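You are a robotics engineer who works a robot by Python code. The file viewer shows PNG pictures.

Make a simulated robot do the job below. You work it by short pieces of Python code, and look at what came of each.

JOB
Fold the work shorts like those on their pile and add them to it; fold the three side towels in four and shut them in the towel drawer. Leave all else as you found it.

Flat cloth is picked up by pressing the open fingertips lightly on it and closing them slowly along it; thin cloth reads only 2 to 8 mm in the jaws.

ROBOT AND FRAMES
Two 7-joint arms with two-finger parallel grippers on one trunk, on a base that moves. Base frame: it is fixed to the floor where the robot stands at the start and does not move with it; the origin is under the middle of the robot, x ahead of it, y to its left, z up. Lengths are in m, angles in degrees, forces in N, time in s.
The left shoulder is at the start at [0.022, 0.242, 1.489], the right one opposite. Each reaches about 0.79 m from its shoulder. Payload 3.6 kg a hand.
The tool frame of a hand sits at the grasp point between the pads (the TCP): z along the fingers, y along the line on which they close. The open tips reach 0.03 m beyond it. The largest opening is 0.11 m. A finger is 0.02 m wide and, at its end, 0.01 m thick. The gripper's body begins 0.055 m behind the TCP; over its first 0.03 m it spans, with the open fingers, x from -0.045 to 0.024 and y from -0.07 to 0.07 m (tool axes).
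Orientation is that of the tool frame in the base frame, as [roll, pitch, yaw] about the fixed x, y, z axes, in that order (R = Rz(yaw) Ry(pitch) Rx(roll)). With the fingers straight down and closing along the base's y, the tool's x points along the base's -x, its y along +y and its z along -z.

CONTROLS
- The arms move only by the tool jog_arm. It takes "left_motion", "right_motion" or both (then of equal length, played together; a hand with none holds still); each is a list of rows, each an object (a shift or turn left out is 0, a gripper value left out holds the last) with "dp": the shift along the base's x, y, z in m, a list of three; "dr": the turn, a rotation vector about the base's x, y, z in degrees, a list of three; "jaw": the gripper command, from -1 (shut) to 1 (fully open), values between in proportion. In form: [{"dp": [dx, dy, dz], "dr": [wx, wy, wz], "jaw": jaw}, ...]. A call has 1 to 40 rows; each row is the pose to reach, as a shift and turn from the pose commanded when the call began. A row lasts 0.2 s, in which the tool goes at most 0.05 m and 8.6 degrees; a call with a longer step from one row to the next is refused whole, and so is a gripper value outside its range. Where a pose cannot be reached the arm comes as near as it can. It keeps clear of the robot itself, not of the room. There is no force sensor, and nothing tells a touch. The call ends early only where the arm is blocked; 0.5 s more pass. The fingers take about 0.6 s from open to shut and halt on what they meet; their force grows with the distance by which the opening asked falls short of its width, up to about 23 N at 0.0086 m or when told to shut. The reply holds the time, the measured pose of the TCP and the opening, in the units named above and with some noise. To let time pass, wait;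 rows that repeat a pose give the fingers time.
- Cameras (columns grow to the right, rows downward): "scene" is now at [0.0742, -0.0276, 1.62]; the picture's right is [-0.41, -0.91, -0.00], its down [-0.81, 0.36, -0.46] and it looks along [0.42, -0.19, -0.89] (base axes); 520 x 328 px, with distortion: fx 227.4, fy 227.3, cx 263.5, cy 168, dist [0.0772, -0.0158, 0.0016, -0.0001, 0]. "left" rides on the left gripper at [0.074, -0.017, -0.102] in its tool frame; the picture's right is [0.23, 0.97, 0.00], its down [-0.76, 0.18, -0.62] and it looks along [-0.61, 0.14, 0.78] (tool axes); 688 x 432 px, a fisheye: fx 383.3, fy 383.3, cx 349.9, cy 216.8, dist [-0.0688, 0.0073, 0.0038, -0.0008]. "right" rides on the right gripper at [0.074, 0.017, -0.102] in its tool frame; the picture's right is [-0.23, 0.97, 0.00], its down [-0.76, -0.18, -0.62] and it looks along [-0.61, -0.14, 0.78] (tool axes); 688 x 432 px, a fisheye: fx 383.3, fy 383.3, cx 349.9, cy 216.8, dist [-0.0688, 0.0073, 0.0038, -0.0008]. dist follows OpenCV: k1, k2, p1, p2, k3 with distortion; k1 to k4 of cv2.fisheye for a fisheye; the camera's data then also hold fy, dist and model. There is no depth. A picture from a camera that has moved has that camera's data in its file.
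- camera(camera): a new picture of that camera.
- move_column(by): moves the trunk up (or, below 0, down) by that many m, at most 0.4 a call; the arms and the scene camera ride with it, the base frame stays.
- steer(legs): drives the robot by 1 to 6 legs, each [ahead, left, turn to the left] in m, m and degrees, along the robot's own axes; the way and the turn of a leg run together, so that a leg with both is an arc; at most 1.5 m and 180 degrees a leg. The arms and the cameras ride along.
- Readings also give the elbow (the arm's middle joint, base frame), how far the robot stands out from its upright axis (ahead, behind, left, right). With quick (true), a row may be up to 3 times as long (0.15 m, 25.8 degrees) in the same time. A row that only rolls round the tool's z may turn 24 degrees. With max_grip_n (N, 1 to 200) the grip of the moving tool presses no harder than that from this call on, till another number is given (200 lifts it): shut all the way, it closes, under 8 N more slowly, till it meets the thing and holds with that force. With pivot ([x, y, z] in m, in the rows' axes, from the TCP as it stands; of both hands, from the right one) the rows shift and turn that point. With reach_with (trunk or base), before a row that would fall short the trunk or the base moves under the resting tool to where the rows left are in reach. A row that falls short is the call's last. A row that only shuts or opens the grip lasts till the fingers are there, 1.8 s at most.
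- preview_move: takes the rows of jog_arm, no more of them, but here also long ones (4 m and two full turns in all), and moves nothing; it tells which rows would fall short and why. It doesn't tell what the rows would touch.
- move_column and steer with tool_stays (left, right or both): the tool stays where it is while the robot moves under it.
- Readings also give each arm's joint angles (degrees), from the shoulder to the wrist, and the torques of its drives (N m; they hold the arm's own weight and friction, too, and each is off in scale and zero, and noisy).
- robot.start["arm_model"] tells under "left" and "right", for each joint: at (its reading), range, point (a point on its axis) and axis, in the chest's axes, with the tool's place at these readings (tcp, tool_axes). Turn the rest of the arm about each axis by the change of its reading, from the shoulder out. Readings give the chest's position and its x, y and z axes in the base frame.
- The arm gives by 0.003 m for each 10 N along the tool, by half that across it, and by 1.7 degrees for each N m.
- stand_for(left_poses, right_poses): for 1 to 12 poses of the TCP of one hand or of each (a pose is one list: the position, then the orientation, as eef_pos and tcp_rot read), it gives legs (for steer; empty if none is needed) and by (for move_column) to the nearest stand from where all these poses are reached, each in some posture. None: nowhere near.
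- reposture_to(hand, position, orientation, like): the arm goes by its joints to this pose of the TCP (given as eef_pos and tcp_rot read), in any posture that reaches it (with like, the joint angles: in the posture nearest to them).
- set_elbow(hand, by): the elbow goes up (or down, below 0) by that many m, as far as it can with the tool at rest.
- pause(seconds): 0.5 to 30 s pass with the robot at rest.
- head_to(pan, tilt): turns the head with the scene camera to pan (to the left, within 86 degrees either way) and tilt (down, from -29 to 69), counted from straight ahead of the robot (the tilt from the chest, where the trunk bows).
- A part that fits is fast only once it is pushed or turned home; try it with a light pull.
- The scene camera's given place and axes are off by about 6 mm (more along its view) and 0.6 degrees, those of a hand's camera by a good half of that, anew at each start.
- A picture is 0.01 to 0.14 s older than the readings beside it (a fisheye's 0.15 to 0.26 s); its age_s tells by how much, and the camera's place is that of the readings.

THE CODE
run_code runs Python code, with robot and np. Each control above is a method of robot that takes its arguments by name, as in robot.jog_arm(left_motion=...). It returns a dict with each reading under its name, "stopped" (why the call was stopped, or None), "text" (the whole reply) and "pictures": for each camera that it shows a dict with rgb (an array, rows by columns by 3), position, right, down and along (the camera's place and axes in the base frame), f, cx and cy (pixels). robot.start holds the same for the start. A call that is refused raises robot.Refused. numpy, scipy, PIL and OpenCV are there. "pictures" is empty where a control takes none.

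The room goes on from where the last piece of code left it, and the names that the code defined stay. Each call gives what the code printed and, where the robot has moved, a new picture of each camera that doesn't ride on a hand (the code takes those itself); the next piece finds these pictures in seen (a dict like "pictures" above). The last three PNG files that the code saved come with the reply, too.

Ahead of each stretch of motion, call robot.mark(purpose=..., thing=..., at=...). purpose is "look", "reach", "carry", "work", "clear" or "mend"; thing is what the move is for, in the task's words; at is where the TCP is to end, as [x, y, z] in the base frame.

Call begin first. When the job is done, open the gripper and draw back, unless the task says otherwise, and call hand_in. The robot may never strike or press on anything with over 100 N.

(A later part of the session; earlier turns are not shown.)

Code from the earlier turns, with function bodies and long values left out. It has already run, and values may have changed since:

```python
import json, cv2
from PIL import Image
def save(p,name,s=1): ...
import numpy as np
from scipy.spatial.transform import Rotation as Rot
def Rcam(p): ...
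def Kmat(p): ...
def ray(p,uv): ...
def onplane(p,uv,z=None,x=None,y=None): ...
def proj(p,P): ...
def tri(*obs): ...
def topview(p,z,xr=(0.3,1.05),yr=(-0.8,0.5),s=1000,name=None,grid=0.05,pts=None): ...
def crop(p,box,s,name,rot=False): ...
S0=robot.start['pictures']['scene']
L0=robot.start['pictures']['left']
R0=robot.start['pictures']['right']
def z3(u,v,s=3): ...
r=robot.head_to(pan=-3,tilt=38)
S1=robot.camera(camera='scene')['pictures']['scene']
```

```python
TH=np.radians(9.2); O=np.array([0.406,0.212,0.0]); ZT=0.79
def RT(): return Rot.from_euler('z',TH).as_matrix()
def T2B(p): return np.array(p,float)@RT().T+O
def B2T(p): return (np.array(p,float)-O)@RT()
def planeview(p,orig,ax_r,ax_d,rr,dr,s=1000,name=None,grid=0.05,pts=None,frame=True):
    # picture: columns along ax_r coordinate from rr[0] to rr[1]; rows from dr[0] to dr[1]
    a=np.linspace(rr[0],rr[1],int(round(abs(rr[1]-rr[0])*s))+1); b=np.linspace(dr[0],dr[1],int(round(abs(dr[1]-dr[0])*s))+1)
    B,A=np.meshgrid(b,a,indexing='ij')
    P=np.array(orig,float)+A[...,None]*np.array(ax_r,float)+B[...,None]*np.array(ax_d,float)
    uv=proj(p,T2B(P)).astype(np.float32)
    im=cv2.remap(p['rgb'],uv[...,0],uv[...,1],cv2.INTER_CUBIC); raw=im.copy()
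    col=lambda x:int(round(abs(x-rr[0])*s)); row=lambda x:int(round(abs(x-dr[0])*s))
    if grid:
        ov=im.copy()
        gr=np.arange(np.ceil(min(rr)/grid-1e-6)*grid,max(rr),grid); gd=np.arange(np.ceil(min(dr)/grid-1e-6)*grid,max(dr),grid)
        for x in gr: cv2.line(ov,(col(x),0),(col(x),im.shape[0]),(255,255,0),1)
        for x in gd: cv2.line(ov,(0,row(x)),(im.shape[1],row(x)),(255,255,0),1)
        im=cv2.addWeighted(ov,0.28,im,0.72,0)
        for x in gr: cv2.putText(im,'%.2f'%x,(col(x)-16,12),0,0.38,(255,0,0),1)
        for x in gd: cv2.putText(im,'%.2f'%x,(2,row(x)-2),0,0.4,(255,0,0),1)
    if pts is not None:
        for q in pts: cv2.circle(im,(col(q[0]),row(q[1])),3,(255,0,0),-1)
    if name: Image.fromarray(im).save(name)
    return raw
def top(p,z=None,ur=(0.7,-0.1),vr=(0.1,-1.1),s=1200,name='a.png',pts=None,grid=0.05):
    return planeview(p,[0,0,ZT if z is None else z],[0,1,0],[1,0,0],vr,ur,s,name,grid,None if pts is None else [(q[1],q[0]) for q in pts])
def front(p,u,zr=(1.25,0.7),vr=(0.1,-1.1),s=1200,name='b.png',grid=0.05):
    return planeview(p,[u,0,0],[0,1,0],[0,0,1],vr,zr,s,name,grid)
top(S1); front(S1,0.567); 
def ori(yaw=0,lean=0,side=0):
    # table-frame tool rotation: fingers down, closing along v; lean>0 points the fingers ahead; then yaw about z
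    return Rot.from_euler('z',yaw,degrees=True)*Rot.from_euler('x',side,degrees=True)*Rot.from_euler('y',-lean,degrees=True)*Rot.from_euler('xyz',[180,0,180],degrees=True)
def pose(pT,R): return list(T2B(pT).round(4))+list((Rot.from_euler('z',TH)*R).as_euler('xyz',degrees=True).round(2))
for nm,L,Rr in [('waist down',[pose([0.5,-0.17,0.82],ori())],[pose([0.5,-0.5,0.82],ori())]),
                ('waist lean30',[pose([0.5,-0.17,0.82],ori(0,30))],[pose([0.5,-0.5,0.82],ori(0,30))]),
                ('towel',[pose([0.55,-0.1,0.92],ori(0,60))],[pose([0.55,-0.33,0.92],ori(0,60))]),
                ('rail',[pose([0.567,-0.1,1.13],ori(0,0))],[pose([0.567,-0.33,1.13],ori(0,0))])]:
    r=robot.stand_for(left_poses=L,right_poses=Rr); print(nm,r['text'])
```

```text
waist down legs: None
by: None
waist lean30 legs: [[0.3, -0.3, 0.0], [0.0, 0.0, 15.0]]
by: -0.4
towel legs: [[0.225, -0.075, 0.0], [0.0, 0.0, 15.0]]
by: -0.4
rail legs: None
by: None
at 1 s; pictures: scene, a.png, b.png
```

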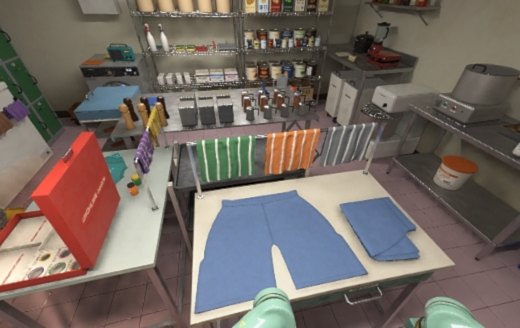

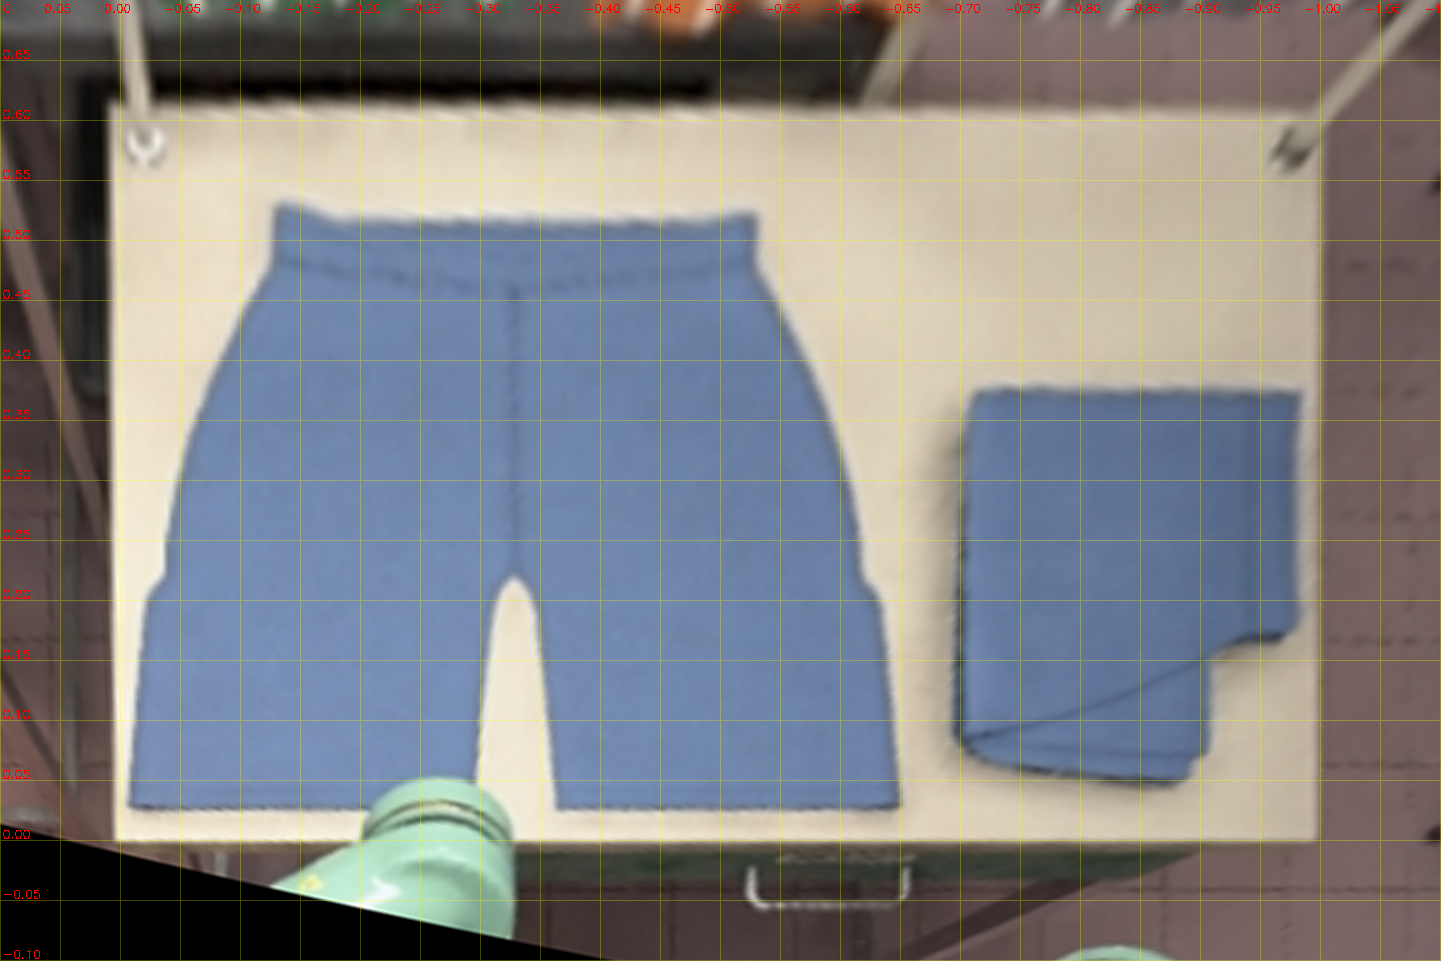

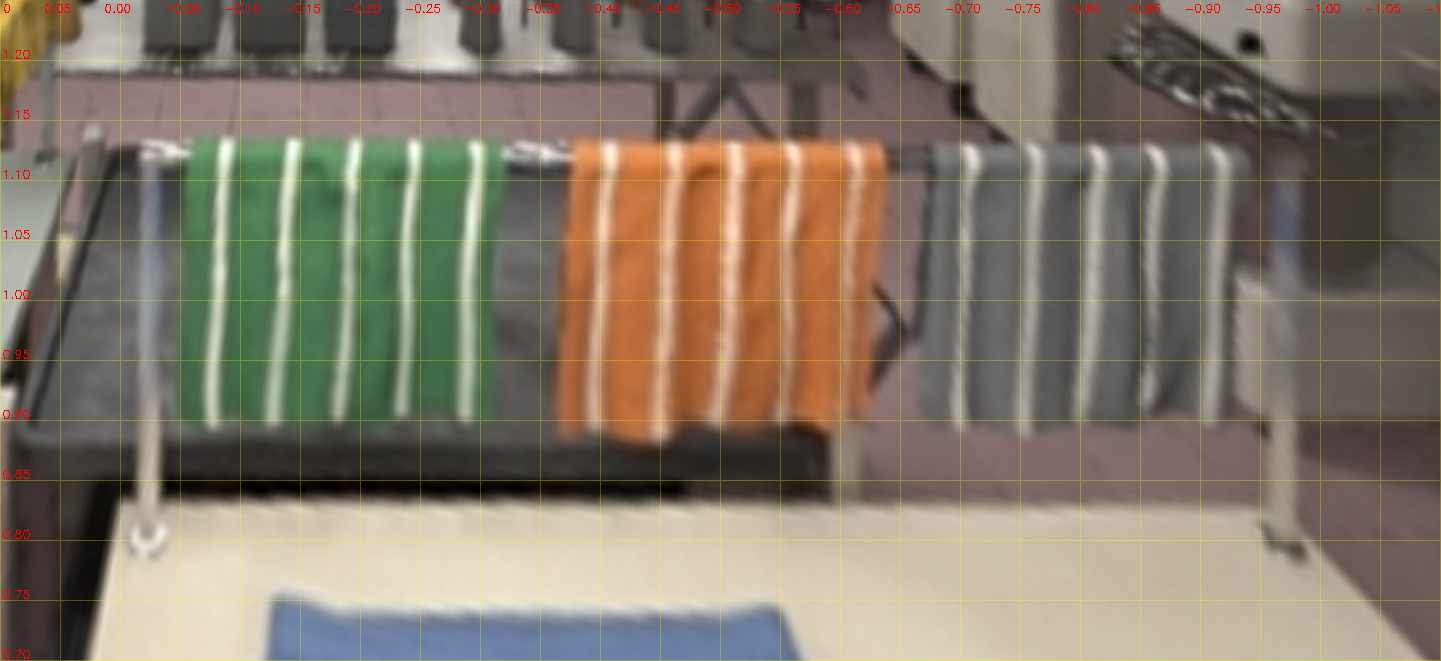

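```python
for x in (0.55,0.6,0.65,0.7,0.75,0.8,0.85,0.9):
    r=robot.preview_move(left_motion=[{"dp":[x-0.2823,0.242+0.039,0.82-0.956]}])
    print(x,r['text'][:600]); print()
```

```text
0.55 left hand would fall short: row 1 (row 1: the arm is stretched; short by 0.172 m and 0.0 degrees; the last pose is in reach with the trunk moved by -0.25 m; with reach_with the robot looks for a place from which the rows are in reach)

0.6 left hand would fall short: row 1 (row 1: the arm is stretched; short by 0.221 m and 0.0 degrees; the last pose is in reach with the trunk moved by -0.3 m; with reach_with the robot looks for a place from which the rows are in reach)

0.65 left hand would fall short: row 1 (row 1: the arm is stretched; short by 0.27 m and 0.0 degrees; the last pose is in reach with the trunk moved by -0.4 m; with reach_with the robot looks for a place from which the rows are in reach)

0.7 left hand would fall short: row 1 (row 1: the arm is stretched; short by 0.319 m and 0.0 degrees; the last pose is in reach with the trunk moved by -0.5 m; with reach_with the robot looks for a place from which the rows are in reach)

0.75 left hand would fall short: row 1 (row 1: the arm is stretched; short by 0.366 m and 0.0 degrees; the last pose is in reach with the trunk moved by -0.5 m; with reach_with the robot looks for a place from which the rows are in reach)

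0.8 left hand would fall short: row 1 (row 1: the arm is stretched; short by 0.413 m and 0.0 degrees; no clear posture reaches the last pose from here; it does with the base 0.2 m ahead and 0.0 to the left and the trunk moved by -0.3; with reach_with the robot looks for a place from which the rows are in reach)

0.85 left hand would fall short: row 1 (row 1: the arm is stretched; short by 0.461 m and 0.0 degrees; no clear posture reaches the last pose from here; it does with the base 0.3 m ahead and 0.0 to the left and the trunk moved by -0.3; with reach_with the robot looks for a place from which the rows are in reach)

0.9 left hand would fall short: row 1 (row 1: the arm is stretched; short by 0.51 m and 0.0 degrees; no clear posture reaches the last pose from here; it does with the base 0.3 m ahead and 0.0 to the left and the trunk moved by -0.3; with reach_with the robot looks for a place from which the rows are in reach)
at 1 s; pictures: scene
```

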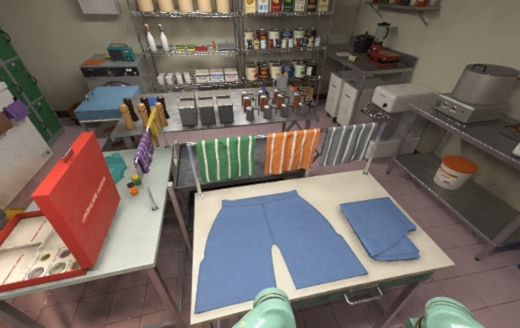

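```python
import re,time
t0=time.time()
last=None
for x in np.arange(0.40,0.86,0.01):
    r=robot.preview_move(left_motion=[{"dp":[float(x-0.2823),0.242+0.039,0.82-0.956]}])
    m=re.search(r'in reach with the trunk moved by (\S+) m',r['text'])
    s=m.group(1) if m else r['text'][:150]
    if s!=last: print(round(x,3),s)
    last=s
    if 'no clear' in r['text']: break
print(time.time()-t0, list(r.keys()))
```

```text
0.4 -0.1
0.45 -0.15
0.5 -0.2
0.54 -0.25
0.58 -0.3
0.61 -0.35
0.64 -0.4
0.67 -0.45
0.7 -0.5
0.72 -0.55
0.74 -0.6
0.75 -0.5
0.76 -0.55
0.78 -0.6
0.8 left hand would fall short: row 1 (row 1: the arm is stretched; short by 0.413 m and 0.0 degrees; no clear posture reaches the last pose from here; it
17.79445791244507 ['stopped', 'text', 'left hand would fall short', 'pictures']
at 1 s; pictures: scene
```

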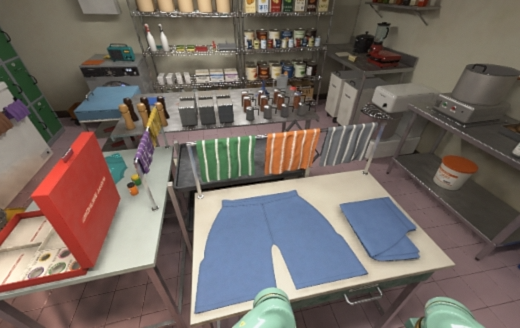

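```python
def avg(cam,n=6):
    ps=[robot.camera(camera=cam)['pictures'][cam] for i in range(n)]
    p=dict(ps[-1]); p['rgb']=np.mean([q['rgb'] for q in ps],0).round().astype(np.uint8); return p
La=avg('left'); Sa=avg('scene')
crop(La,(0,215,80,360),7,'a.png',True)
crop(Sa,(330,185,430,270),11,'b.png')
crop(Sa,(255,115,390,185),10,'c.png')
```

```text
at 1 s; pictures: a.png, b.png, c.png
```

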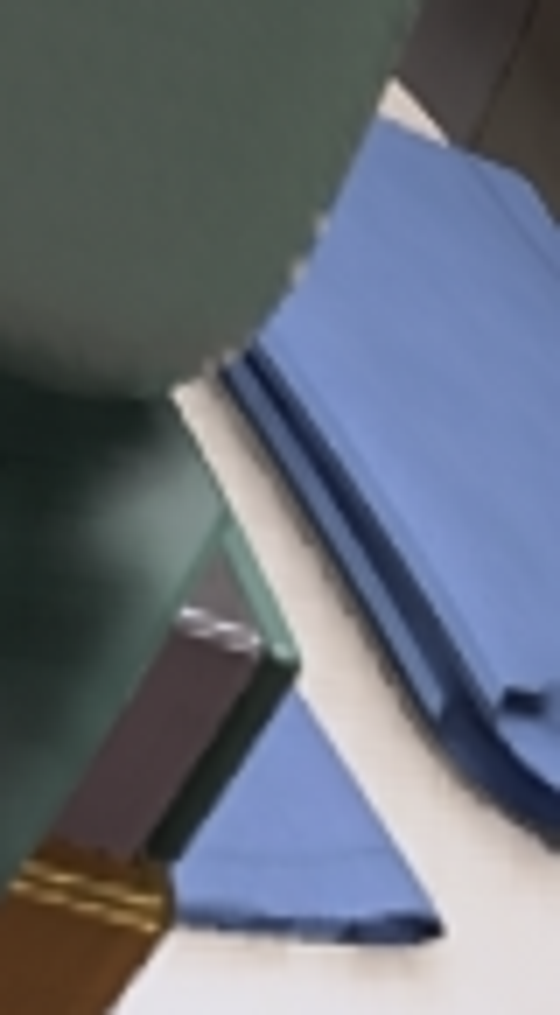

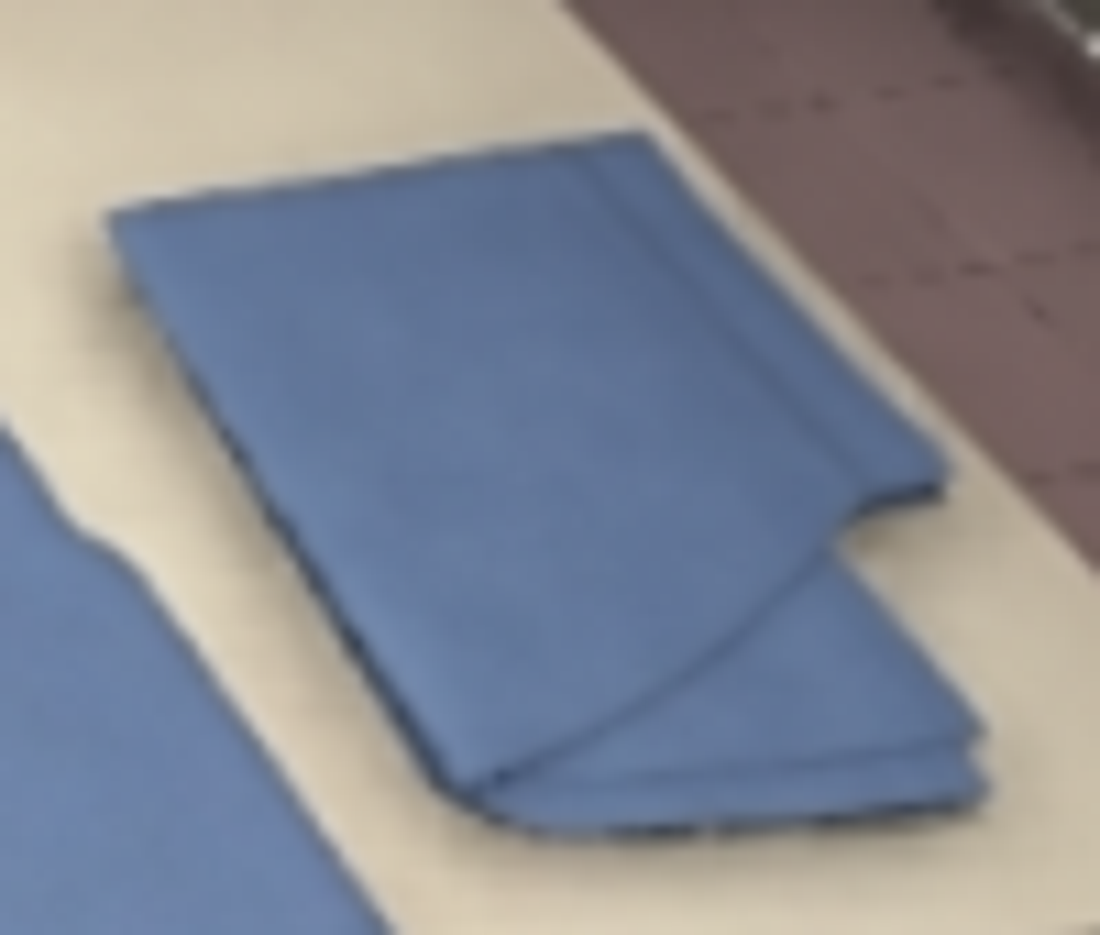

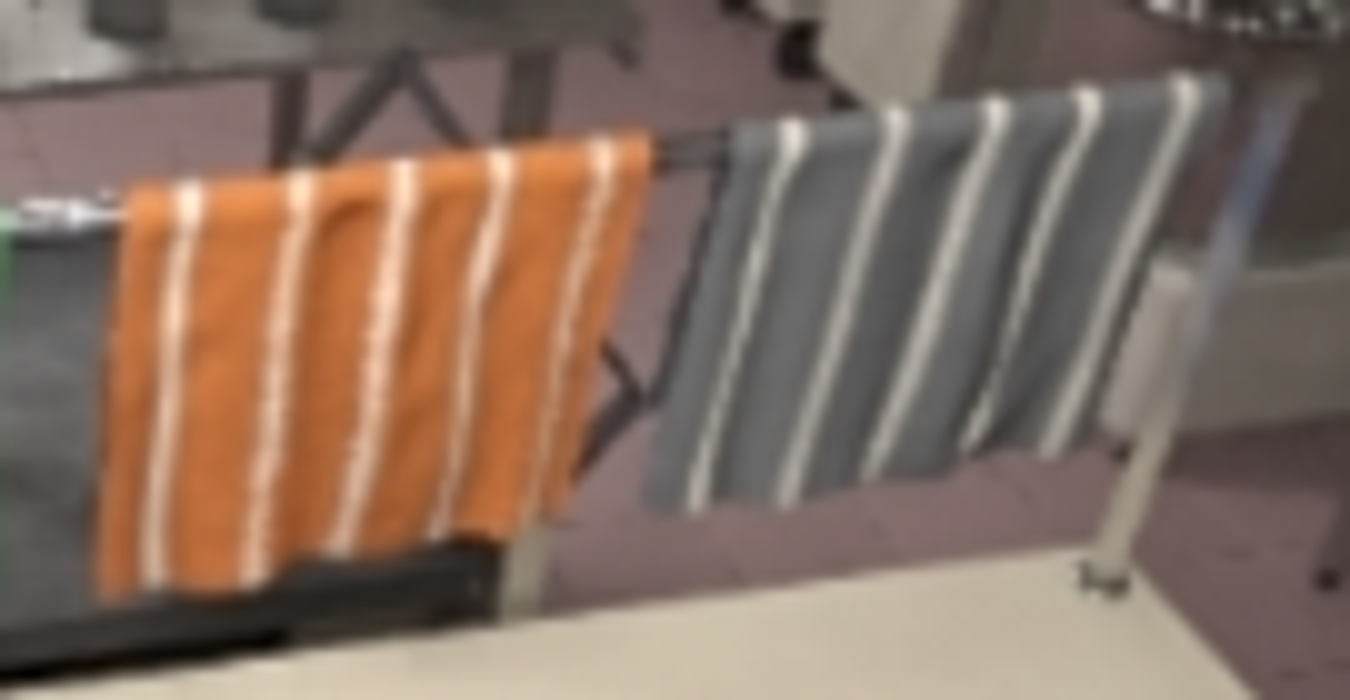

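```python
from scipy.spatial.transform import Slerp
from scipy.optimize import least_squares
AM=robot.start['arm_model']
def rotm(a,t):
    a=np.array(a,float); a/=np.linalg.norm(a); K=np.array([[0,-a[2],a[1]],[a[2],0,-a[0]],[-a[1],a[0],0]])
    return np.eye(3)+np.sin(t)*K+(1-np.cos(t))*K@K
def fk(h,q):
    m=AM[h]; R=np.eye(3); t=np.zeros(3); pts=[];axs=[]
    for i in range(7):
        p=np.array(m['point'][i]); pts.append(R@p+t); axs.append(R@np.array(m['axis'][i]))
        Ri=rotm(m['axis'][i],np.radians(q[i]-m['at'][i])); t=R@(p-Ri@p)+t; R=R@Ri
    return R@np.array(m['tcp'])+t, R@np.array(m['tool_axes']).T, np.array(pts), np.array(axs)
ST=dict(robot.start)
CMD={}
def sync(r,hands=('left','right')):
    for h in hands: CMD[h]=(np.array(r[h+'_eef_pos']),Rot.from_euler('xyz',r[h+'_tcp_rot'],degrees=True))
sync(ST); JAW={'left':1.0,'right':1.0}
def RTr(): return Rot.from_euler('z',TH)
def curT(h): return B2T(CMD[h][0]), RTr().inv()*CMD[h][1]
def jaw_for(w): return float(np.clip(w/0.055-1,-1,1))
def show(r=None):
    r=r or ST
    print('t',r.get('clock'),'stopped',r.get('stopped'))
    for h in('left','right'):
        R=RTr().inv()*Rot.from_euler('xyz',r[h+'_tcp_rot'],degrees=True); M=R.as_matrix()
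        print(h,'T',B2T(r[h+'_eef_pos']).round(4),'err',((B2T(r[h+'_eef_pos'])-curT(h)[0])*1000).round(1),'z',M[:,2].round(2),'y',M[:,1].round(2),'w',r[h+'_grip_width'],'elb',B2T(r[h+'_elbow']).round(2))
        print('   q',r[h+'_joint angles'],'tau',r[h+'_joint torques'])
    b=r['robot x, y, heading']; print('base T',B2T([b[0],b[1],0])[:2].round(3),round(b[2]-np.degrees(TH),1),'chest',B2T(r['chest position']).round(3),'bow',round(np.degrees(np.arccos(r['chest axes'][2][2])),1),'out',r['stands out'],'trunk',r['trunk travel left (down, up)'])
def upd(r):
    global ST
    ST=dict(ST); ST.update({k:v for k,v in r.items() if k!='pictures'}); return r
def dense(h,wps,smooth=True):
    # wps: list of (pT,R or None,jaw or None); returns a function of s in [0,len(wps)]
    p0,R0=curT(h); P=[p0];Rs=[R0];J=[JAW[h]]
    for w in wps:
        P.append(np.array(w[0],float) if w[0] is not None else P[-1]); Rs.append(w[1] if len(w)>1 and w[1] is not None else Rs[-1]); J.append(w[2] if len(w)>2 and w[2] is not None else J[-1])
    P=np.array(P); k=np.arange(len(P)); sl=Slerp(k,Rot.concatenate(Rs))
    if smooth and len(P)>2:
        from scipy.interpolate import PchipInterpolator
        f=PchipInterpolator(k,P,axis=0)
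    else: f=lambda s:np.stack([np.interp(s,k,P[:,i]) for i in range(3)],-1)
    return lambda s:(f(s),sl(s),np.interp(s,k,J))
def plan(left=None,right=None,step=0.04,ang=7.5,smooth=True,minrows=1,ease=True):
    W={h:w for h,w in(('left',left),('right',right)) if w}
    n=len(next(iter(W.values()))); assert all(len(w)==n for w in W.values())
    F={h:dense(h,w,smooth) for h,w in W.items()}
    s=np.linspace(0,n,200*n+1); cost=np.full(len(s)-1,1e-6)
    steps=np.array(step if np.ndim(step) else [step]*n)[np.minimum(s[:-1].astype(int),n-1)]
    for h in F:
        p,R,j=F[h](s); cost=np.maximum(cost,np.linalg.norm(np.diff(p,axis=0),axis=1)/steps); cost=np.maximum(cost,np.degrees((R[1:]*R[:-1].inv()).magnitude())/ang)
    c=np.r_[0,np.cumsum(cost)]; N=max(int(np.ceil(c[-1])),minrows)
    w=np.ones(N)
    if ease and N>=3: w=np.r_[0.5,np.ones(N-1),0.5]
    ss=np.interp(np.cumsum(w)/w.sum()*c[-1],c,s); ss[-1]=n
    return {h:[(p,R,float(j)) for p,R,j in zip(*F[h](ss))] for h in F}
def rows_of(pl):
    out={}
    for h,l in pl.items():
        p0,R0=CMD[h]
        out[h+'_motion']=[{'dp':[float(x) for x in (T2B(p)-p0)],'dr':[float(x) for x in ((RTr()*R)*R0.inv()).as_rotvec(degrees=True)],'jaw':j} for p,R,j in l]
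    return out
def prev(pl):
    n=len(next(iter(pl.values()))); idx=np.unique(np.linspace(0,n-1,min(n,40)).round().astype(int))
    r=robot.preview_move(**rows_of({h:[l[i] for i in idx] for h,l in pl.items()})); print('rows',n,'|',r['text'][:700]); return 'fall short' not in r['text']
def run(pl,quiet=False,**kw):
    n=len(next(iter(pl.values())))
    for a in range(0,n,40):
        part={h:l[a:a+40] for h,l in pl.items()}
        r=upd(robot.jog_arm(**rows_of(part),**kw)); bad=bool(r['stopped'])
        for h,l in part.items():
            CMD[h]=(T2B(l[-1][0]),RTr()*l[-1][1]); JAW[h]=l[-1][2]
            if np.linalg.norm(CMD[h][0]-np.array(r[h+'_eef_pos']))>0.012: bad=True
        if bad:
            print('!!',r['text'][:500]); sync(r,part.keys()); show(r); raise RuntimeError('short')
    if not quiet: show(r)
    return r
def mark(purpose,thing,pT): robot.mark(purpose=purpose,thing=thing,at=[float(x) for x in T2B(pT).round(3)])
show()
for h in('left','right'):
    p,R,pts,_=fk(h,ST[h+'_joint angles']); print(p,pts[1],pts[3],pts[5],np.linalg.norm(pts[3]-pts[1]),np.linalg.norm(pts[5]-pts[3]))
```

```text
t 0.0 stopped None
left T [-0.1622 -0.228   0.956 ] err [0. 0. 0.] z [ 0.  0. -1.] y [0.16 0.99 0.  ] w 0.1102 elb [-0.29  0.03  1.19]
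   q [13.7, -5.3, -54.4, 74.5, 40.7, -104.8, 86.8] tau [7.2, -7.19, 1.14, 6.4, 0.02, -0.03, 0.04]
right T [-0.2375 -0.5557  0.9551] err [0. 0. 0.] z [-0. -0. -1.] y [ 0.16  0.99 -0.  ] w 0.11 elb [-0.5  -0.61  1.27]
   q [-8.6, 48.1, -25.4, 98.2, 63.1, -81.7, 48.0] tau [4.49, 5.82, 4.37, 5.98, 0.01, 0.0, 0.05]
base T [-0.435 -0.146] -9.2 chest [-0.432 -0.145  1.488] bow 0.0 out [0.336, 0.27, 0.301, 0.543] trunk [-0.602, 0.161]
[ 0.28329309 -0.03832611 -0.53009255] [1.96999953e-02 2.42000000e-01 1.99999999e-04] [ 0.10931597  0.18951828 -0.2954037 ] [ 0.2818029  -0.03853752 -0.34009404] 0.31331597434803343 0.289410455463899
[ 0.26052478 -0.37350887 -0.53104552] [ 0.0197 -0.2414  0.0003] [ 0.01318832 -0.46532406 -0.2187773 ] [ 0.25899311 -0.37339463 -0.34114557] 0.31333568261530637 0.28956002732183705
at 1 s; pictures: none, as the robot has not moved
```

```python
def segd(a,b,c,d):
    t=np.linspace(0,1,9)[:,None]; P=a+(b-a)*t; cd=d-c
    s=np.clip((P-c)@cd/max(cd@cd,1e-9),0,1)[:,None]
    return np.linalg.norm(P-(c+s*cd),axis=1).min()
def chest_of(ub,vb,hd,d):
    sh=np.interp(d,[0,.1,.2,.3,.4,.5,.6],[0,.005,.022,.05,.088,.135,.185]); bow=np.arcsin(sh/0.45)
    Rz=Rot.from_euler('z',hd,degrees=True).as_matrix()
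    return np.array([ub,vb,1.4876-d])+Rz@np.array([sh,0,0]), Rz@Rot.from_euler('y',bow).as_matrix()
LU,LF=0.3133,0.2895
def elbows(S,W,n=24):
    D=W-S; L=np.linalg.norm(D)
    if L>0.59 or L<0.2: return None
    e=D/L; a=(LU**2-LF**2+L*L)/(2*L); r=np.sqrt(LU**2-a*a)
    b1=np.array([0,0,-1.])+e*e[2]; b1/=np.linalg.norm(b1); b2=np.cross(e,b1)
    th=np.linspace(-np.pi*0.7,np.pi*0.7,n)[:,None]
    return S+e*a+r*(np.cos(th)*b1+np.sin(th)*b2)
def arm_opts(h,C,Rc,p,zdir):
    sg=1 if h=='left' else -1
    S=C+Rc@np.array([0.02,0.242*sg,0]); W=p-0.19*zdir; E=elbows(S,W,12); out=[]
    if E is None: return out
    for e in E:
        l=Rc.T@(e-S)
        if l[1]*sg<-LU*np.sin(np.radians(21)): continue
        if e[2]<ZT+0.08 and e[0]>-0.08: continue
        if np.dot((W-e)/LF,zdir)<np.cos(np.radians(115)): continue
        tb=(C+Rc@np.array([0,0,-0.02]),C+Rc@np.array([0,0,-0.45]))
        cb=min(segd(e,W,*tb)-0.18,segd(W,p,*tb)-0.2)
        if cb<0: continue
        out.append(([(S,e,0.05),(e,W,0.045),(W,p-0.07*zdir,0.065)],cb))
    return out
def pair_clear(C,Rc,pl,zl,pr,zr):
    A=arm_opts('left',C,Rc,pl,zl)
    if not A: return -1
    B=arm_opts('right',C,Rc,pr,zr)
    if not B: return -1
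    best=-1
    for a,ca in (A[0],A[-1],A[len(A)//2]):
        for b,cb in (B[0],B[-1],B[len(B)//2]):
            best=max(best,min(segd(x[0],x[1],y[0],y[1])-x[2]-y[2] for x in a for y in b))
    return best
def zd(lean,side): return ori(0,lean,side).as_matrix()[:,2]
print(zd(30,0),zd(0,30))
t0=time.time()
def best_for(C,Rc,farh,pf,pn,fl,fs,ns):
    b=-1
    for l in fl:
        for s1 in fs:
            for s2 in ns:
                a=(pf,zd(l,s1),pn,zd(0,s2)) if farh=='left' else (pn,zd(0,s2),pf,zd(l,s1))
                b=max(b,pair_clear(C,Rc,*a))
    return b
for farh in('left','right'):
  for hd in ((-30,-15,0) if farh=='left' else (0,15,30)):
    for d in (0.3,0.4):
        s='';e=''
        for vb in np.arange(0.1,-0.81,-0.1):
            C,Rc=chest_of(-0.26,vb,hd,d)
            s+='%4d'%(100*best_for(C,Rc,farh,np.array([0.49,-0.165,0.815]),np.array([0.05,-0.05,0.82]),(45,),(0,),(0,30,-30)))
            e+='%4d'%(100*best_for(C,Rc,farh,np.array([0.49,-0.50,0.83]),np.array([0.05,-0.62,0.83]),(45,),(0,30),(0,30)))
        print(farh,hd,d,'start',s.replace('-100','   .'),'| end',e.replace('-100','   .'))
print(time.time()-t0)
```

```text
[ 5.00000000e-01  1.22464680e-16 -8.66025404e-01] [ 1.23259516e-32  5.00000000e-01 -8.66025404e-01]
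left -30 0.3 start    .   .  14   .   .   .   .   .   .   . | end    .   .   .   .   .  22  22  22  18   .
left -30 0.4 start    .  16  11   .   .   .   .   .   .   . | end    .   .   .   .  22  22  22  18   .   .
left -15 0.3 start    .   .   .   9   .   .   .   .   .   . | end    .   .   .   .   .   .  22  22  21   .
left -15 0.4 start    .   .  12   8   .   .   .   .   .   . | end    .   .   .   .   .  22  22  22  16   .
left 0 0.3 start    .   .   .   .   .   .   .   .   .   . | end    .   .   .   .   .   .   .   .   .   .
left 0 0.4 start    .   .   .   7   .   .   .   .   .   . | end    .   .   .   .   .   .  22  22  20  13
right 0 0.3 start    .   .   .   .   .   .   .   .   .   . | end    .   .   .   .   .   .   .   .   .   .
right 0 0.4 start   15  21  21   .   .   .   .   .   .   . | end    .   .   .   .   .   .   1   .   .   .
right 15 0.3 start   17  21  21   .   .   .   .   .   .   . | end    .   .   .   .   .   .   .   .   .   .
right 15 0.4 start   11  18  21  21  21   .   .   .   .   . | end    .   .   .   .   .   .   .   6   9   .
right 30 0.3 start    .  20  21  21  21   .   .   .   .   . | end    .   .   .   .   .   .   .   .   9   .
right 30 0.4 start    .  12  20  21  21  21   .   .   .   . | end    .   .   .   .   .   .   .   .  10  12
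1.3987436294555664
at 1 s; pictures: none, as the robot has not moved
```

```python
pL=B2T([0.53,0.2,1.0]); pR=B2T([0.42,-0.14,0.98])
pl=plan(left=[(pL,ori(0,35),jaw_for(0.07))],right=[(pR,ori(0,0),jaw_for(0.07))])
if prev(pl):
    mark('reach','work shorts',pL)
    run(pl)
    r=upd(robot.move_column(by=-0.37,tool_stays='both')); print(r['stopped']); show(r)
    save(avg('left',3),'a.png',1.5); save(avg('right',3),'b.png',1.5); save(avg('scene',3),'c.png',3)
```

```text
rows 10 | every row is in reach
t 4.2 stopped None
left T [ 0.1204 -0.0324  0.9999] err [-0.1 -0.7 -0.1] z [ 0.58  0.   -0.82] y [0. 1. 0.] w 0.0696 elb [-0.2   0.15  1.23]
   q [29.2, 20.0, -49.4, 70.7, 23.8, -65.5, 73.2] tau [12.03, 0.36, 4.18, 5.57, -0.35, 0.08, 0.08]
right T [-0.0419 -0.3482  0.9787] err [ 0.6  1.5 -1.3] z [-0. -0. -1.] y [-0.01  1.    0.  ] w 0.07 elb [-0.31 -0.46  1.22]
   q [26.1, 12.0, -41.6, 72.0, 57.8, -103.1, 56.5] tau [11.96, -0.67, 2.9, 8.01, 0.01, 0.02, 0.05]
base T [-0.435 -0.146] -9.2 chest [-0.432 -0.145  1.487] bow 0.0 out [0.561, 0.27, 0.406, 0.364] trunk [-0.602, 0.161]
None
t 10.4 stopped None
left T [ 0.1205 -0.0321  1.0002] err [ 0.  -0.4  0.2] z [ 0.58  0.   -0.82] y [0. 1. 0.] w 0.0696 elb [-0.04  0.19  0.98]
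   q [67.5, 32.6, -39.7, 124.2, 112.0, -163.2, 134.2] tau [13.17, 1.79, 5.57, 2.53, -0.34, -0.29, 0.06]
right T [-0.042  -0.35    0.9805] err [ 0.5 -0.3  0.5] z [ 0.  0. -1.] y [-0.  1.  0.] w 0.07 elb [-0.14 -0.6   1.06]
   q [86.7, 35.2, -61.2, 122.0, 150.0, -149.0, 135.0] tau [12.68, -0.09, 6.24, 0.19, 0.01, -0.04, 0.03]
base T [-0.435 -0.146] -9.2 chest [-0.358 -0.156  1.121] bow 12.4 out [0.562, 0.27, 0.469, 0.473] trunk [-0.232, 0.531]
at 10 s; pictures: scene, a.png, b.png, c.png
```

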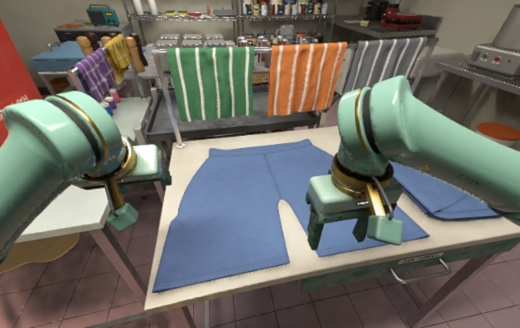

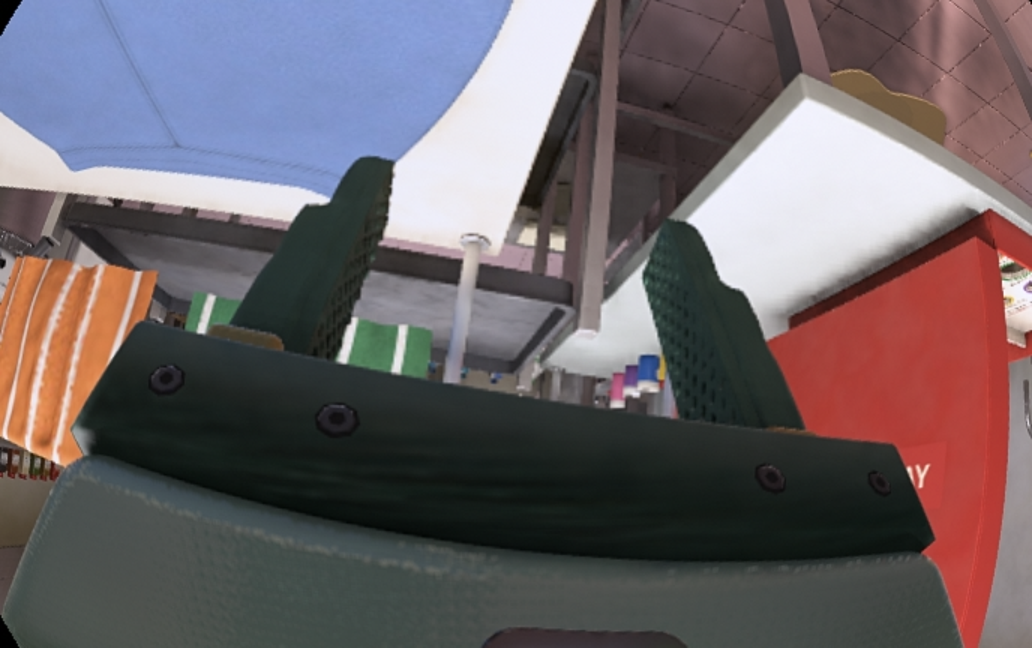

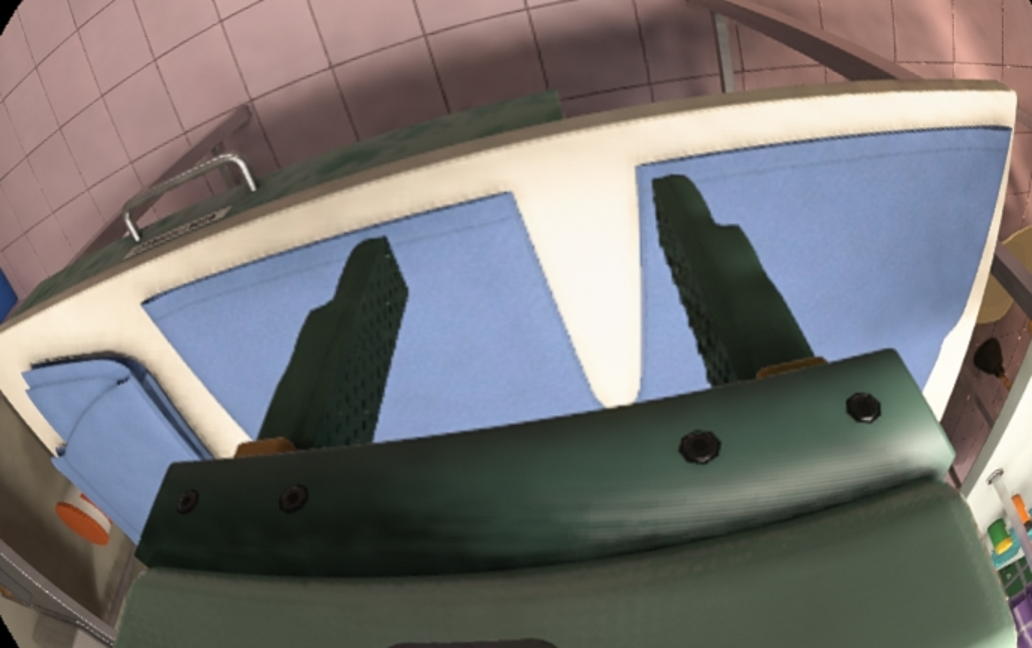

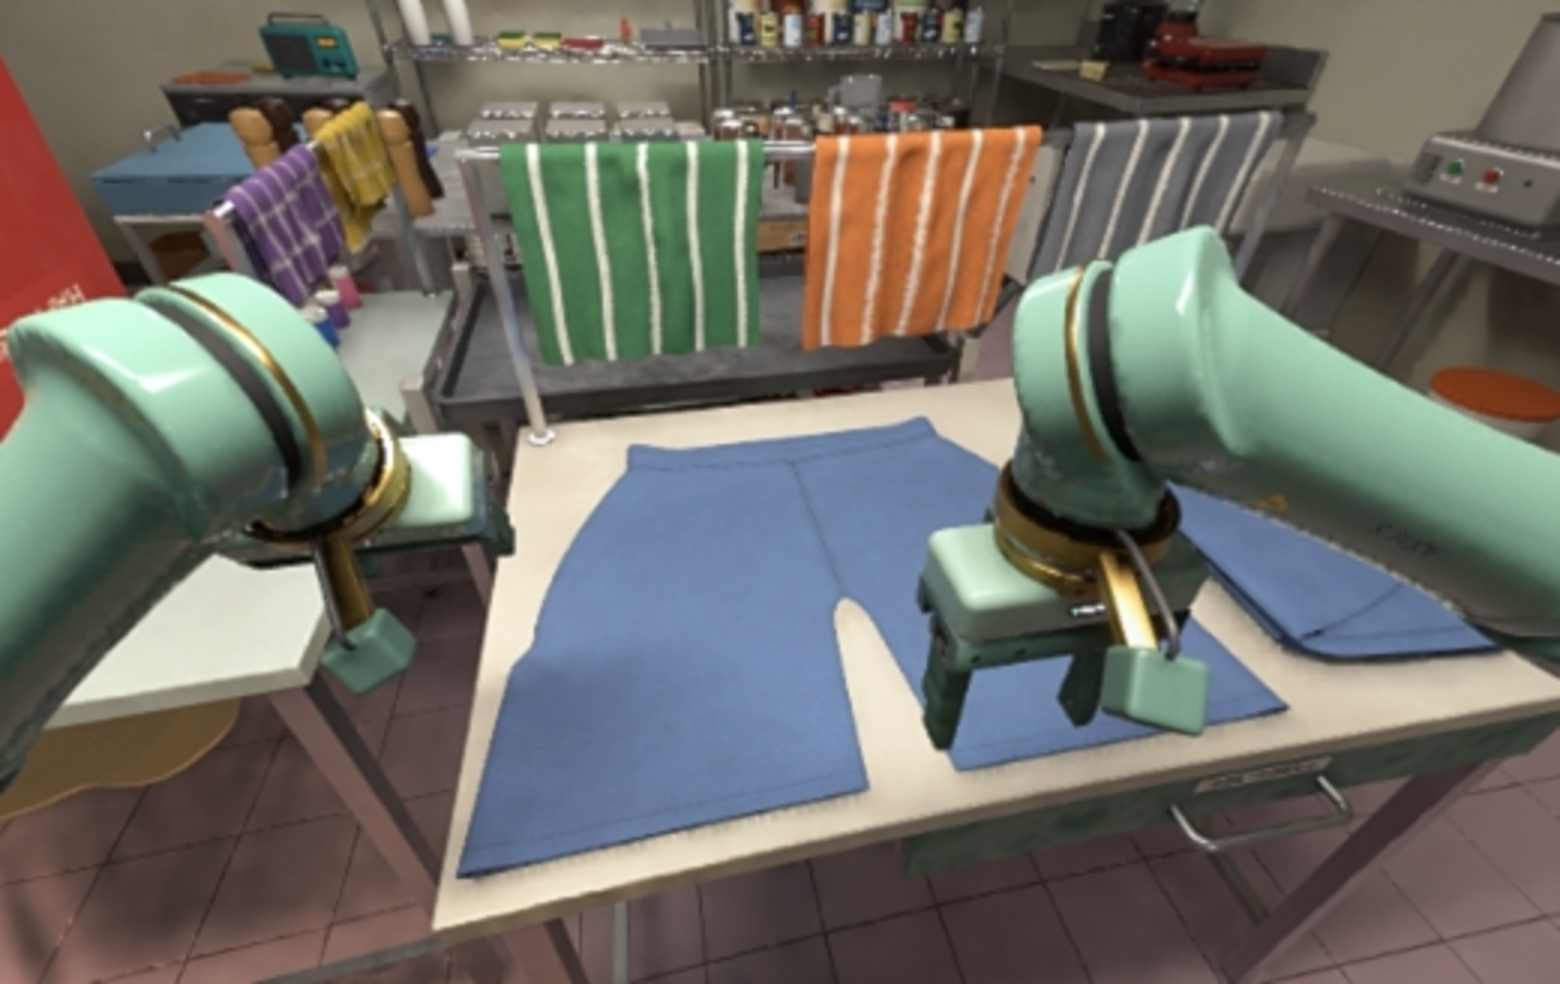

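```python
S2=avg('scene',4); L2=avg('left',4); R2=avg('right',4); ST2=dict(ST)
OBS=[(S0,'scene',3,dict(FL=(499,672),FR=(1104,319),BR=(880,113),pL=(362,346),pR=(875,127),hLo=(498,648),hRo=(913,410),hRi=(750,506),cr=(661,419),wL=(446,337),wR=(680,239),J=(587,314),h1=(880,491),h2=(949,454))),
(S1,'scene',3,dict(FL=(571,974),FR=(1364,794),BR=(1107,508),pL=(601,591),pR=(1096,519),hLo=(584,940),hRo=(1104,822),hRi=(889,868),cr=(823,734),wL=(667,600),wR=(887,570),J=(788,611),h1=(1052,909),h2=(1142,888),rL=(567,430))),
(S2,'scene',3,dict(FL=(434,931),pL=(540,437),hLo=(456,879),hLi=(868,791),hRi=(956,771),hRo=(1288,709),cr=(845,597),wL=(629,445),wR=(925,417),J=(793,462),h1=(1208,846),h2=(1344,815),rL=(466,153))),
(R2,'right',1.5,dict(FL=(1016,90),hLo=(1011,127),hLi=(636,165),hRi=(512,191),hRo=(142,302),h1=(233,158),h2=(128,207))),
(L2,'left',1.5,dict(pL=(474,240),J=(179,146),wR=(73,171))),
(L0,'left',1.5,dict(hRo=(25,339),hLi=(390,367),h1=(108,233),h2=(28,236))),
(R0,'right',1.5,dict(hLi=(958,327),h1=(610,321),h2=(454,371)))]
CAL={c:np.zeros(6) for c in('scene','left','right')}
def fix(p,c,x=None):
    x=CAL[c] if x is None else x
    q=dict(p); R=Rcam(p); q['position']=np.array(p['position'])+R@x[:3]; R2_=R@Rot.from_rotvec(x[3:]).as_matrix()
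    q['right'],q['down'],q['along']=R2_.T; return q
names=sorted({k for o in OBS for k in o[3]})
planar={'FL':0,'FR':0,'BR':0,'pL':0.005,'pR':0.005,'hLo':0.002,'hLi':0.002,'hRi':0.002,'hRo':0.002,'cr':0.002,'wL':0.003,'wR':0.003,'J':0.003}
X0=[]
for k in names:
    ob=[(o[0],z3(*o[3][k],o[2])) for o in OBS if k in o[3]]
    X0.append(onplane(*ob[0],z=0.79) if k in planar else tri(*ob)[0])
cams=['scene','left','right']
def res(x):
    cal=x[:18].reshape(3,6); z=x[18]; X=x[19:].reshape(-1,3); r=[]
    for p,c,s,d in OBS:
        q=fix(p,c,cal[cams.index(c)])
        for k,uv in d.items(): r+=list((proj(q,X[names.index(k)])-z3(*uv,s))/(0.5 if c=='scene' else 1.0))
    for k,dz in planar.items(): r.append((X[names.index(k)][2]-z-dz)/0.001)
    for i,f in enumerate((1,0.6,0.6)): r+=list(cal[i]/(f*np.array([.004,.004,.007,.007,.007,.007])))
    return np.array(r)
sol=least_squares(res,np.r_[np.zeros(18),0.79,np.ravel(X0)],loss='soft_l1')
cov=np.linalg.inv(sol.jac.T@sol.jac)
print('z',sol.x[18],np.sqrt(cov[18,18]),'rms',np.sqrt(np.mean(sol.fun**2)))
for i,c in enumerate(cams): CAL[c]=sol.x[6*i:6*i+6]; print(c,(CAL[c][:3]*1000).round(1),np.degrees(CAL[c][3:]).round(2))
PT=dict(zip(names,sol.x[19:].reshape(-1,3)))
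for k in names: print(k,PT[k].round(4),B2T(PT[k]).round(4))
```

```text
z 0.7978360776635062 0.002860013396916924 rms 0.7153858231822594
scene [ 2.3  0.5 -0.5] [-0.52  0.16 -0.62]
left [1.1 2.  5. ] [-0.27  0.13  0.03]
right [ 0.7 -0.2  0.2] [-0.01 -0.02  0.5 ]
BR [ 1.1408 -0.6887  0.7978] [ 0.5814 -1.0066  0.7978]
FL [0.3901 0.2013 0.7976] [-0.0174 -0.0081  0.7976]
FR [ 0.557  -0.7746  0.7978] [-0.0086 -0.9981  0.7978]
J [ 0.8848 -0.0465  0.8004] [ 0.4314 -0.3317  0.8004]
cr [ 0.6562 -0.0864  0.7999] [ 0.1993 -0.3345  0.7999]
h1 [ 0.4561 -0.3547  0.7216] [-0.0411 -0.5674  0.7216]
h2 [ 0.481  -0.4841  0.715 ] [-0.0372 -0.6991  0.715 ]
hLi [ 0.4637 -0.0819  0.7995] [ 0.01   -0.2994  0.7995]
hLo [0.4185 0.1967 0.8003] [ 0.0099 -0.0171  0.8003]
hRi [ 0.476  -0.1496  0.7998] [ 0.0113 -0.3681  0.7998]
hRo [ 0.5245 -0.4283  0.8002] [ 0.0146 -0.651   0.8002]
pL [0.9447 0.2689 0.8027] [ 0.5408 -0.0299  0.8027]
pR [ 1.1032 -0.6549  0.8028] [ 0.5497 -0.9672  0.8028]
rL [0.9527 0.2679 1.121 ] [ 0.5486 -0.0323  1.121 ]
wL [0.9213 0.1568 0.801 ] [ 0.4998 -0.1369  0.801 ]
wR [ 0.9827 -0.2297  0.8009] [ 0.4986 -0.5282  0.8009]
at 10 s; pictures: none, as the robot has not moved
```

```python
TH=np.radians(9.7); O=np.array([0.390,0.201,0.0]); ZT=0.798
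for k in names: print(k,B2T(PT[k]).round(4))
def pic(c,n=3): return fix(avg(c,n),c)
p0=CMD['right'][0]
for z in (0.75,0.65,0.55,0.45,0.38):
    rows=[{'dp':list(np.array([0.42,-0.1,z])-p0)}]+[{'dp':list(np.array([x,-0.05,z])-p0)} for x in np.arange(0.38,0.0,-0.02)]
    r=robot.preview_move(right_motion=[{'dp':[float(a) for a in w['dp']]} for w in rows]); print(z,r['text'][:400])
```

```text
BR [ 0.5902 -1.0035  0.7978]
FL [1.000e-04 2.000e-04 7.976e-01]
FR [ 3.000e-04 -9.898e-01  7.978e-01]
J [ 0.4461 -0.3273  0.8004]
cr [ 0.214  -0.3281  0.7999]
h1 [-0.0284 -0.5589  0.7216]
h2 [-0.0257 -0.6906  0.715 ]
hLi [ 0.025  -0.2913  0.7995]
hLo [ 0.0274 -0.009   0.8003]
hRi [ 0.0257 -0.3601  0.7998]
hRo [ 0.0266 -0.643   0.8002]
pL [ 0.5582 -0.0265  0.8027]
pR [ 0.5588 -0.9638  0.8028]
rL [ 0.566  -0.0289  1.121 ]
wL [ 0.5162 -0.1331  0.801 ]
wR [ 0.5116 -0.5244  0.8009]
0.75 right hand would fall short: row 8, 9, 10, 11, 12, 13, 14, 15, 16, 17, 18, 19, 20 (row 8: the arm would meet the robot's body; short by 0.007 m and 0.0 degrees; no clear posture reaches the last pose from here; it does with the base 0.2 m ahead and 0.0 to the left; with reach_with the robot looks for a place from which the rows are in reach)
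0.65 right hand would fall short: row 11, 12, 13, 14, 15, 16, 17, 18, 19, 20 (row 11: the arm would meet the robot's body; short by 0.006 m and 0.0 degrees; no clear posture reaches the last pose from here; it does with the base 0.2 m ahead and 0.0 to the left; with reach_with the robot looks for a place from which the rows are in reach)
0.55 right hand would fall short: row 11, 12, 13, 14, 15, 16, 17, 18, 19, 20 (row 11: the arm would meet the robot's body; short by 0.006 m and 0.0 degrees; no clear posture reaches the last pose from here; it does with the base 0.0 m ahead and 0.2 to the left; with reach_with the robot looks for a place from which the rows are in reach)
0.45 right hand would fall short: row 10, 11, 12, 13, 14, 15, 16, 17, 18, 19, 20 (row 10: the arm would meet the robot's body; short by 0.021 m and 0.0 degrees; no clear posture reaches the last pose from here; it does with the base 0.0 m ahead and 0.2 to the left; with reach_with the robot looks for a place from which the rows are in reach)
0.38 right hand would fall short: row 1, 2, 3, 4, 5, 6, 7, 8, 9, 10, 11, 12, 13, 14, 15, 16, 17, 18, 19, 20 (row 1: the arm is stretched; short by 0.054 m and 0.0 degrees; no clear posture reaches the last pose from here; it does with the base 0.0 m ahead and 0.2 to the left; with reach_with the robot looks for a place from which the rows are in reach)
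at 10 s; pictures: scene
```

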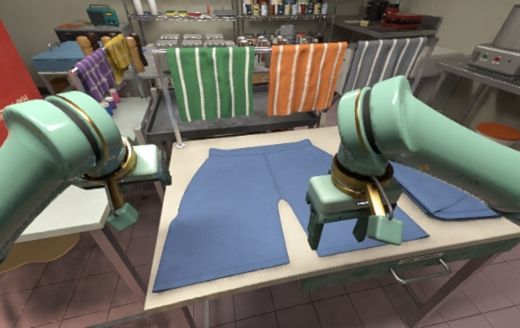

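```python
fS0,fS1,fS2=[fix(p,'scene') for p in(S0,S1,S2)]; fL0,fL2=[fix(p,'left') for p in(L0,L2)]; fR0,fR2=[fix(p,'right') for p in(R0,R2)]
print('FL foot',B2T(onplane(fL0,z3(620,78,1.5),z=0)).round(3),B2T(onplane(fR0,z3(814,38,1.5),z=0)).round(3))
print('FR foot',B2T(onplane(fL0,z3(175,92,1.5),z=0)).round(3),B2T(onplane(fR0,z3(388,184,1.5),z=0)).round(3))
print('other foot',B2T(onplane(fS0,z3(505,700),z=0)).round(3),B2T(onplane(fL0,z3(708,198,1.5),z=0)).round(3))
X,e=tri((fS1,z3(466,790)),(fS2,z3(300,667)),(fL2,z3(804,76,1.5)),(fS0,z3(308,580)));print('other corner',B2T(X).round(3),e)
X,e=tri((fS1,z3(279,801)),(fL2,z3(990,210,1.5)));print('red corner',B2T(X).round(3),e)
X,e=tri((fS1,z3(405,483)),(fS2,z3(212,217)));print('other rail end',B2T(X).round(3),e)
X,e=tri((fS1,z3(510,550)),(fS2,z3(412,383)),(fL2,z3(588,333,1.5)));print('cart post',B2T(X).round(3),e)
X,e=tri((fS2,z3(905,876)),(fR2,z3(558,90,1.5)),(fL0,z3(372,245,1.5)));print('drawer LL',B2T(X).round(3),e)
LIM={h:np.array(AM[h]['range']) for h in AM}
def ik(h,C,Rc,p,R,q0,iters=60,rest=None):
    pc=Rc.T@(p-C); Rd=Rc.T@R; q=np.array(q0,float); lo,hi=LIM[h][:,0]+2,LIM[h][:,1]-2
    for it in range(iters):
        t,Rt,pts,ax=fk(h,q); e=np.r_[pc-t,0.3*cv2.Rodrigues(Rd@Rt.T)[0].ravel()]
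        if np.linalg.norm(e)<4e-4: break
        J=np.r_[np.cross(ax,t-pts).T,0.3*ax.T]; w=np.ones(7)
        for k in range(2):
            Jw=J*w; dq=w*(Jw.T@np.linalg.solve(Jw@Jw.T+2e-4*np.eye(6),e))
            bad=((q<=lo+1e-6)&(dq<0))|((q>=hi-1e-6)&(dq>0))
            if not bad.any(): break
            w[bad]=0
        dq=np.degrees(dq); dq*=min(1,20/max(abs(dq).max(),1e-9)); q=np.clip(q+dq,lo,hi)
    return q,np.linalg.norm(e),(pts@Rc.T+C)
def chest_now():
    return B2T(ST['chest position']), RT().T@np.array(ST['chest axes']).T
C,Rc=chest_now(); print(C,Rc.round(3))
for h in('left','right'):
    t,Rt,pts,_=fk(h,ST[h+'_joint angles']); print(h,Rc@t+C,curT(h)[0])
print(chest_of(*B2T([0,0,0])[:2],-9.7,0.367))
```

```text
FL foot [ 0.023 -0.028  0.   ] [ 0.035 -0.027  0.   ]
FR foot [ 0.031 -0.958  0.   ] [ 0.029 -0.954  0.   ]
other foot [0.274 0.183 0.   ] [0.259 0.195 0.   ]
other corner [0.241 0.147 0.788] [0.0039 0.0049 0.0093 0.0032]
red corner [0.247 0.347 0.82 ] [0.0126 0.0126]
other rail end [0.543 0.19  1.076] [0.0013 0.0013]
cart post [0.643 0.12  0.849] [0.0026 0.0004 0.0022]
drawer LL [ 0.006 -0.325  0.689] [0.0012 0.0009 0.0013]
[-0.34133845 -0.14516343  1.1214    ] [[ 0.963  0.168  0.211]
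 [-0.165  0.986 -0.036]
 [-0.214  0.     0.977]]
left [ 0.13810367 -0.02332563  1.00128588] [ 0.13783    -0.02457422  1.        ]
right [-0.02708381 -0.34123048  0.98160724] [-0.02788377 -0.34117956  0.98      ]
(array([-0.34390953, -0.14512975,  1.1206    ]), array([[ 0.97174587,  0.16848938,  0.16529152],
       [-0.16610356,  0.98570347, -0.0282538 ],
       [-0.16768889,  0.        ,  0.98583996]]))
at 10 s; pictures: none, as the robot has not moved
```

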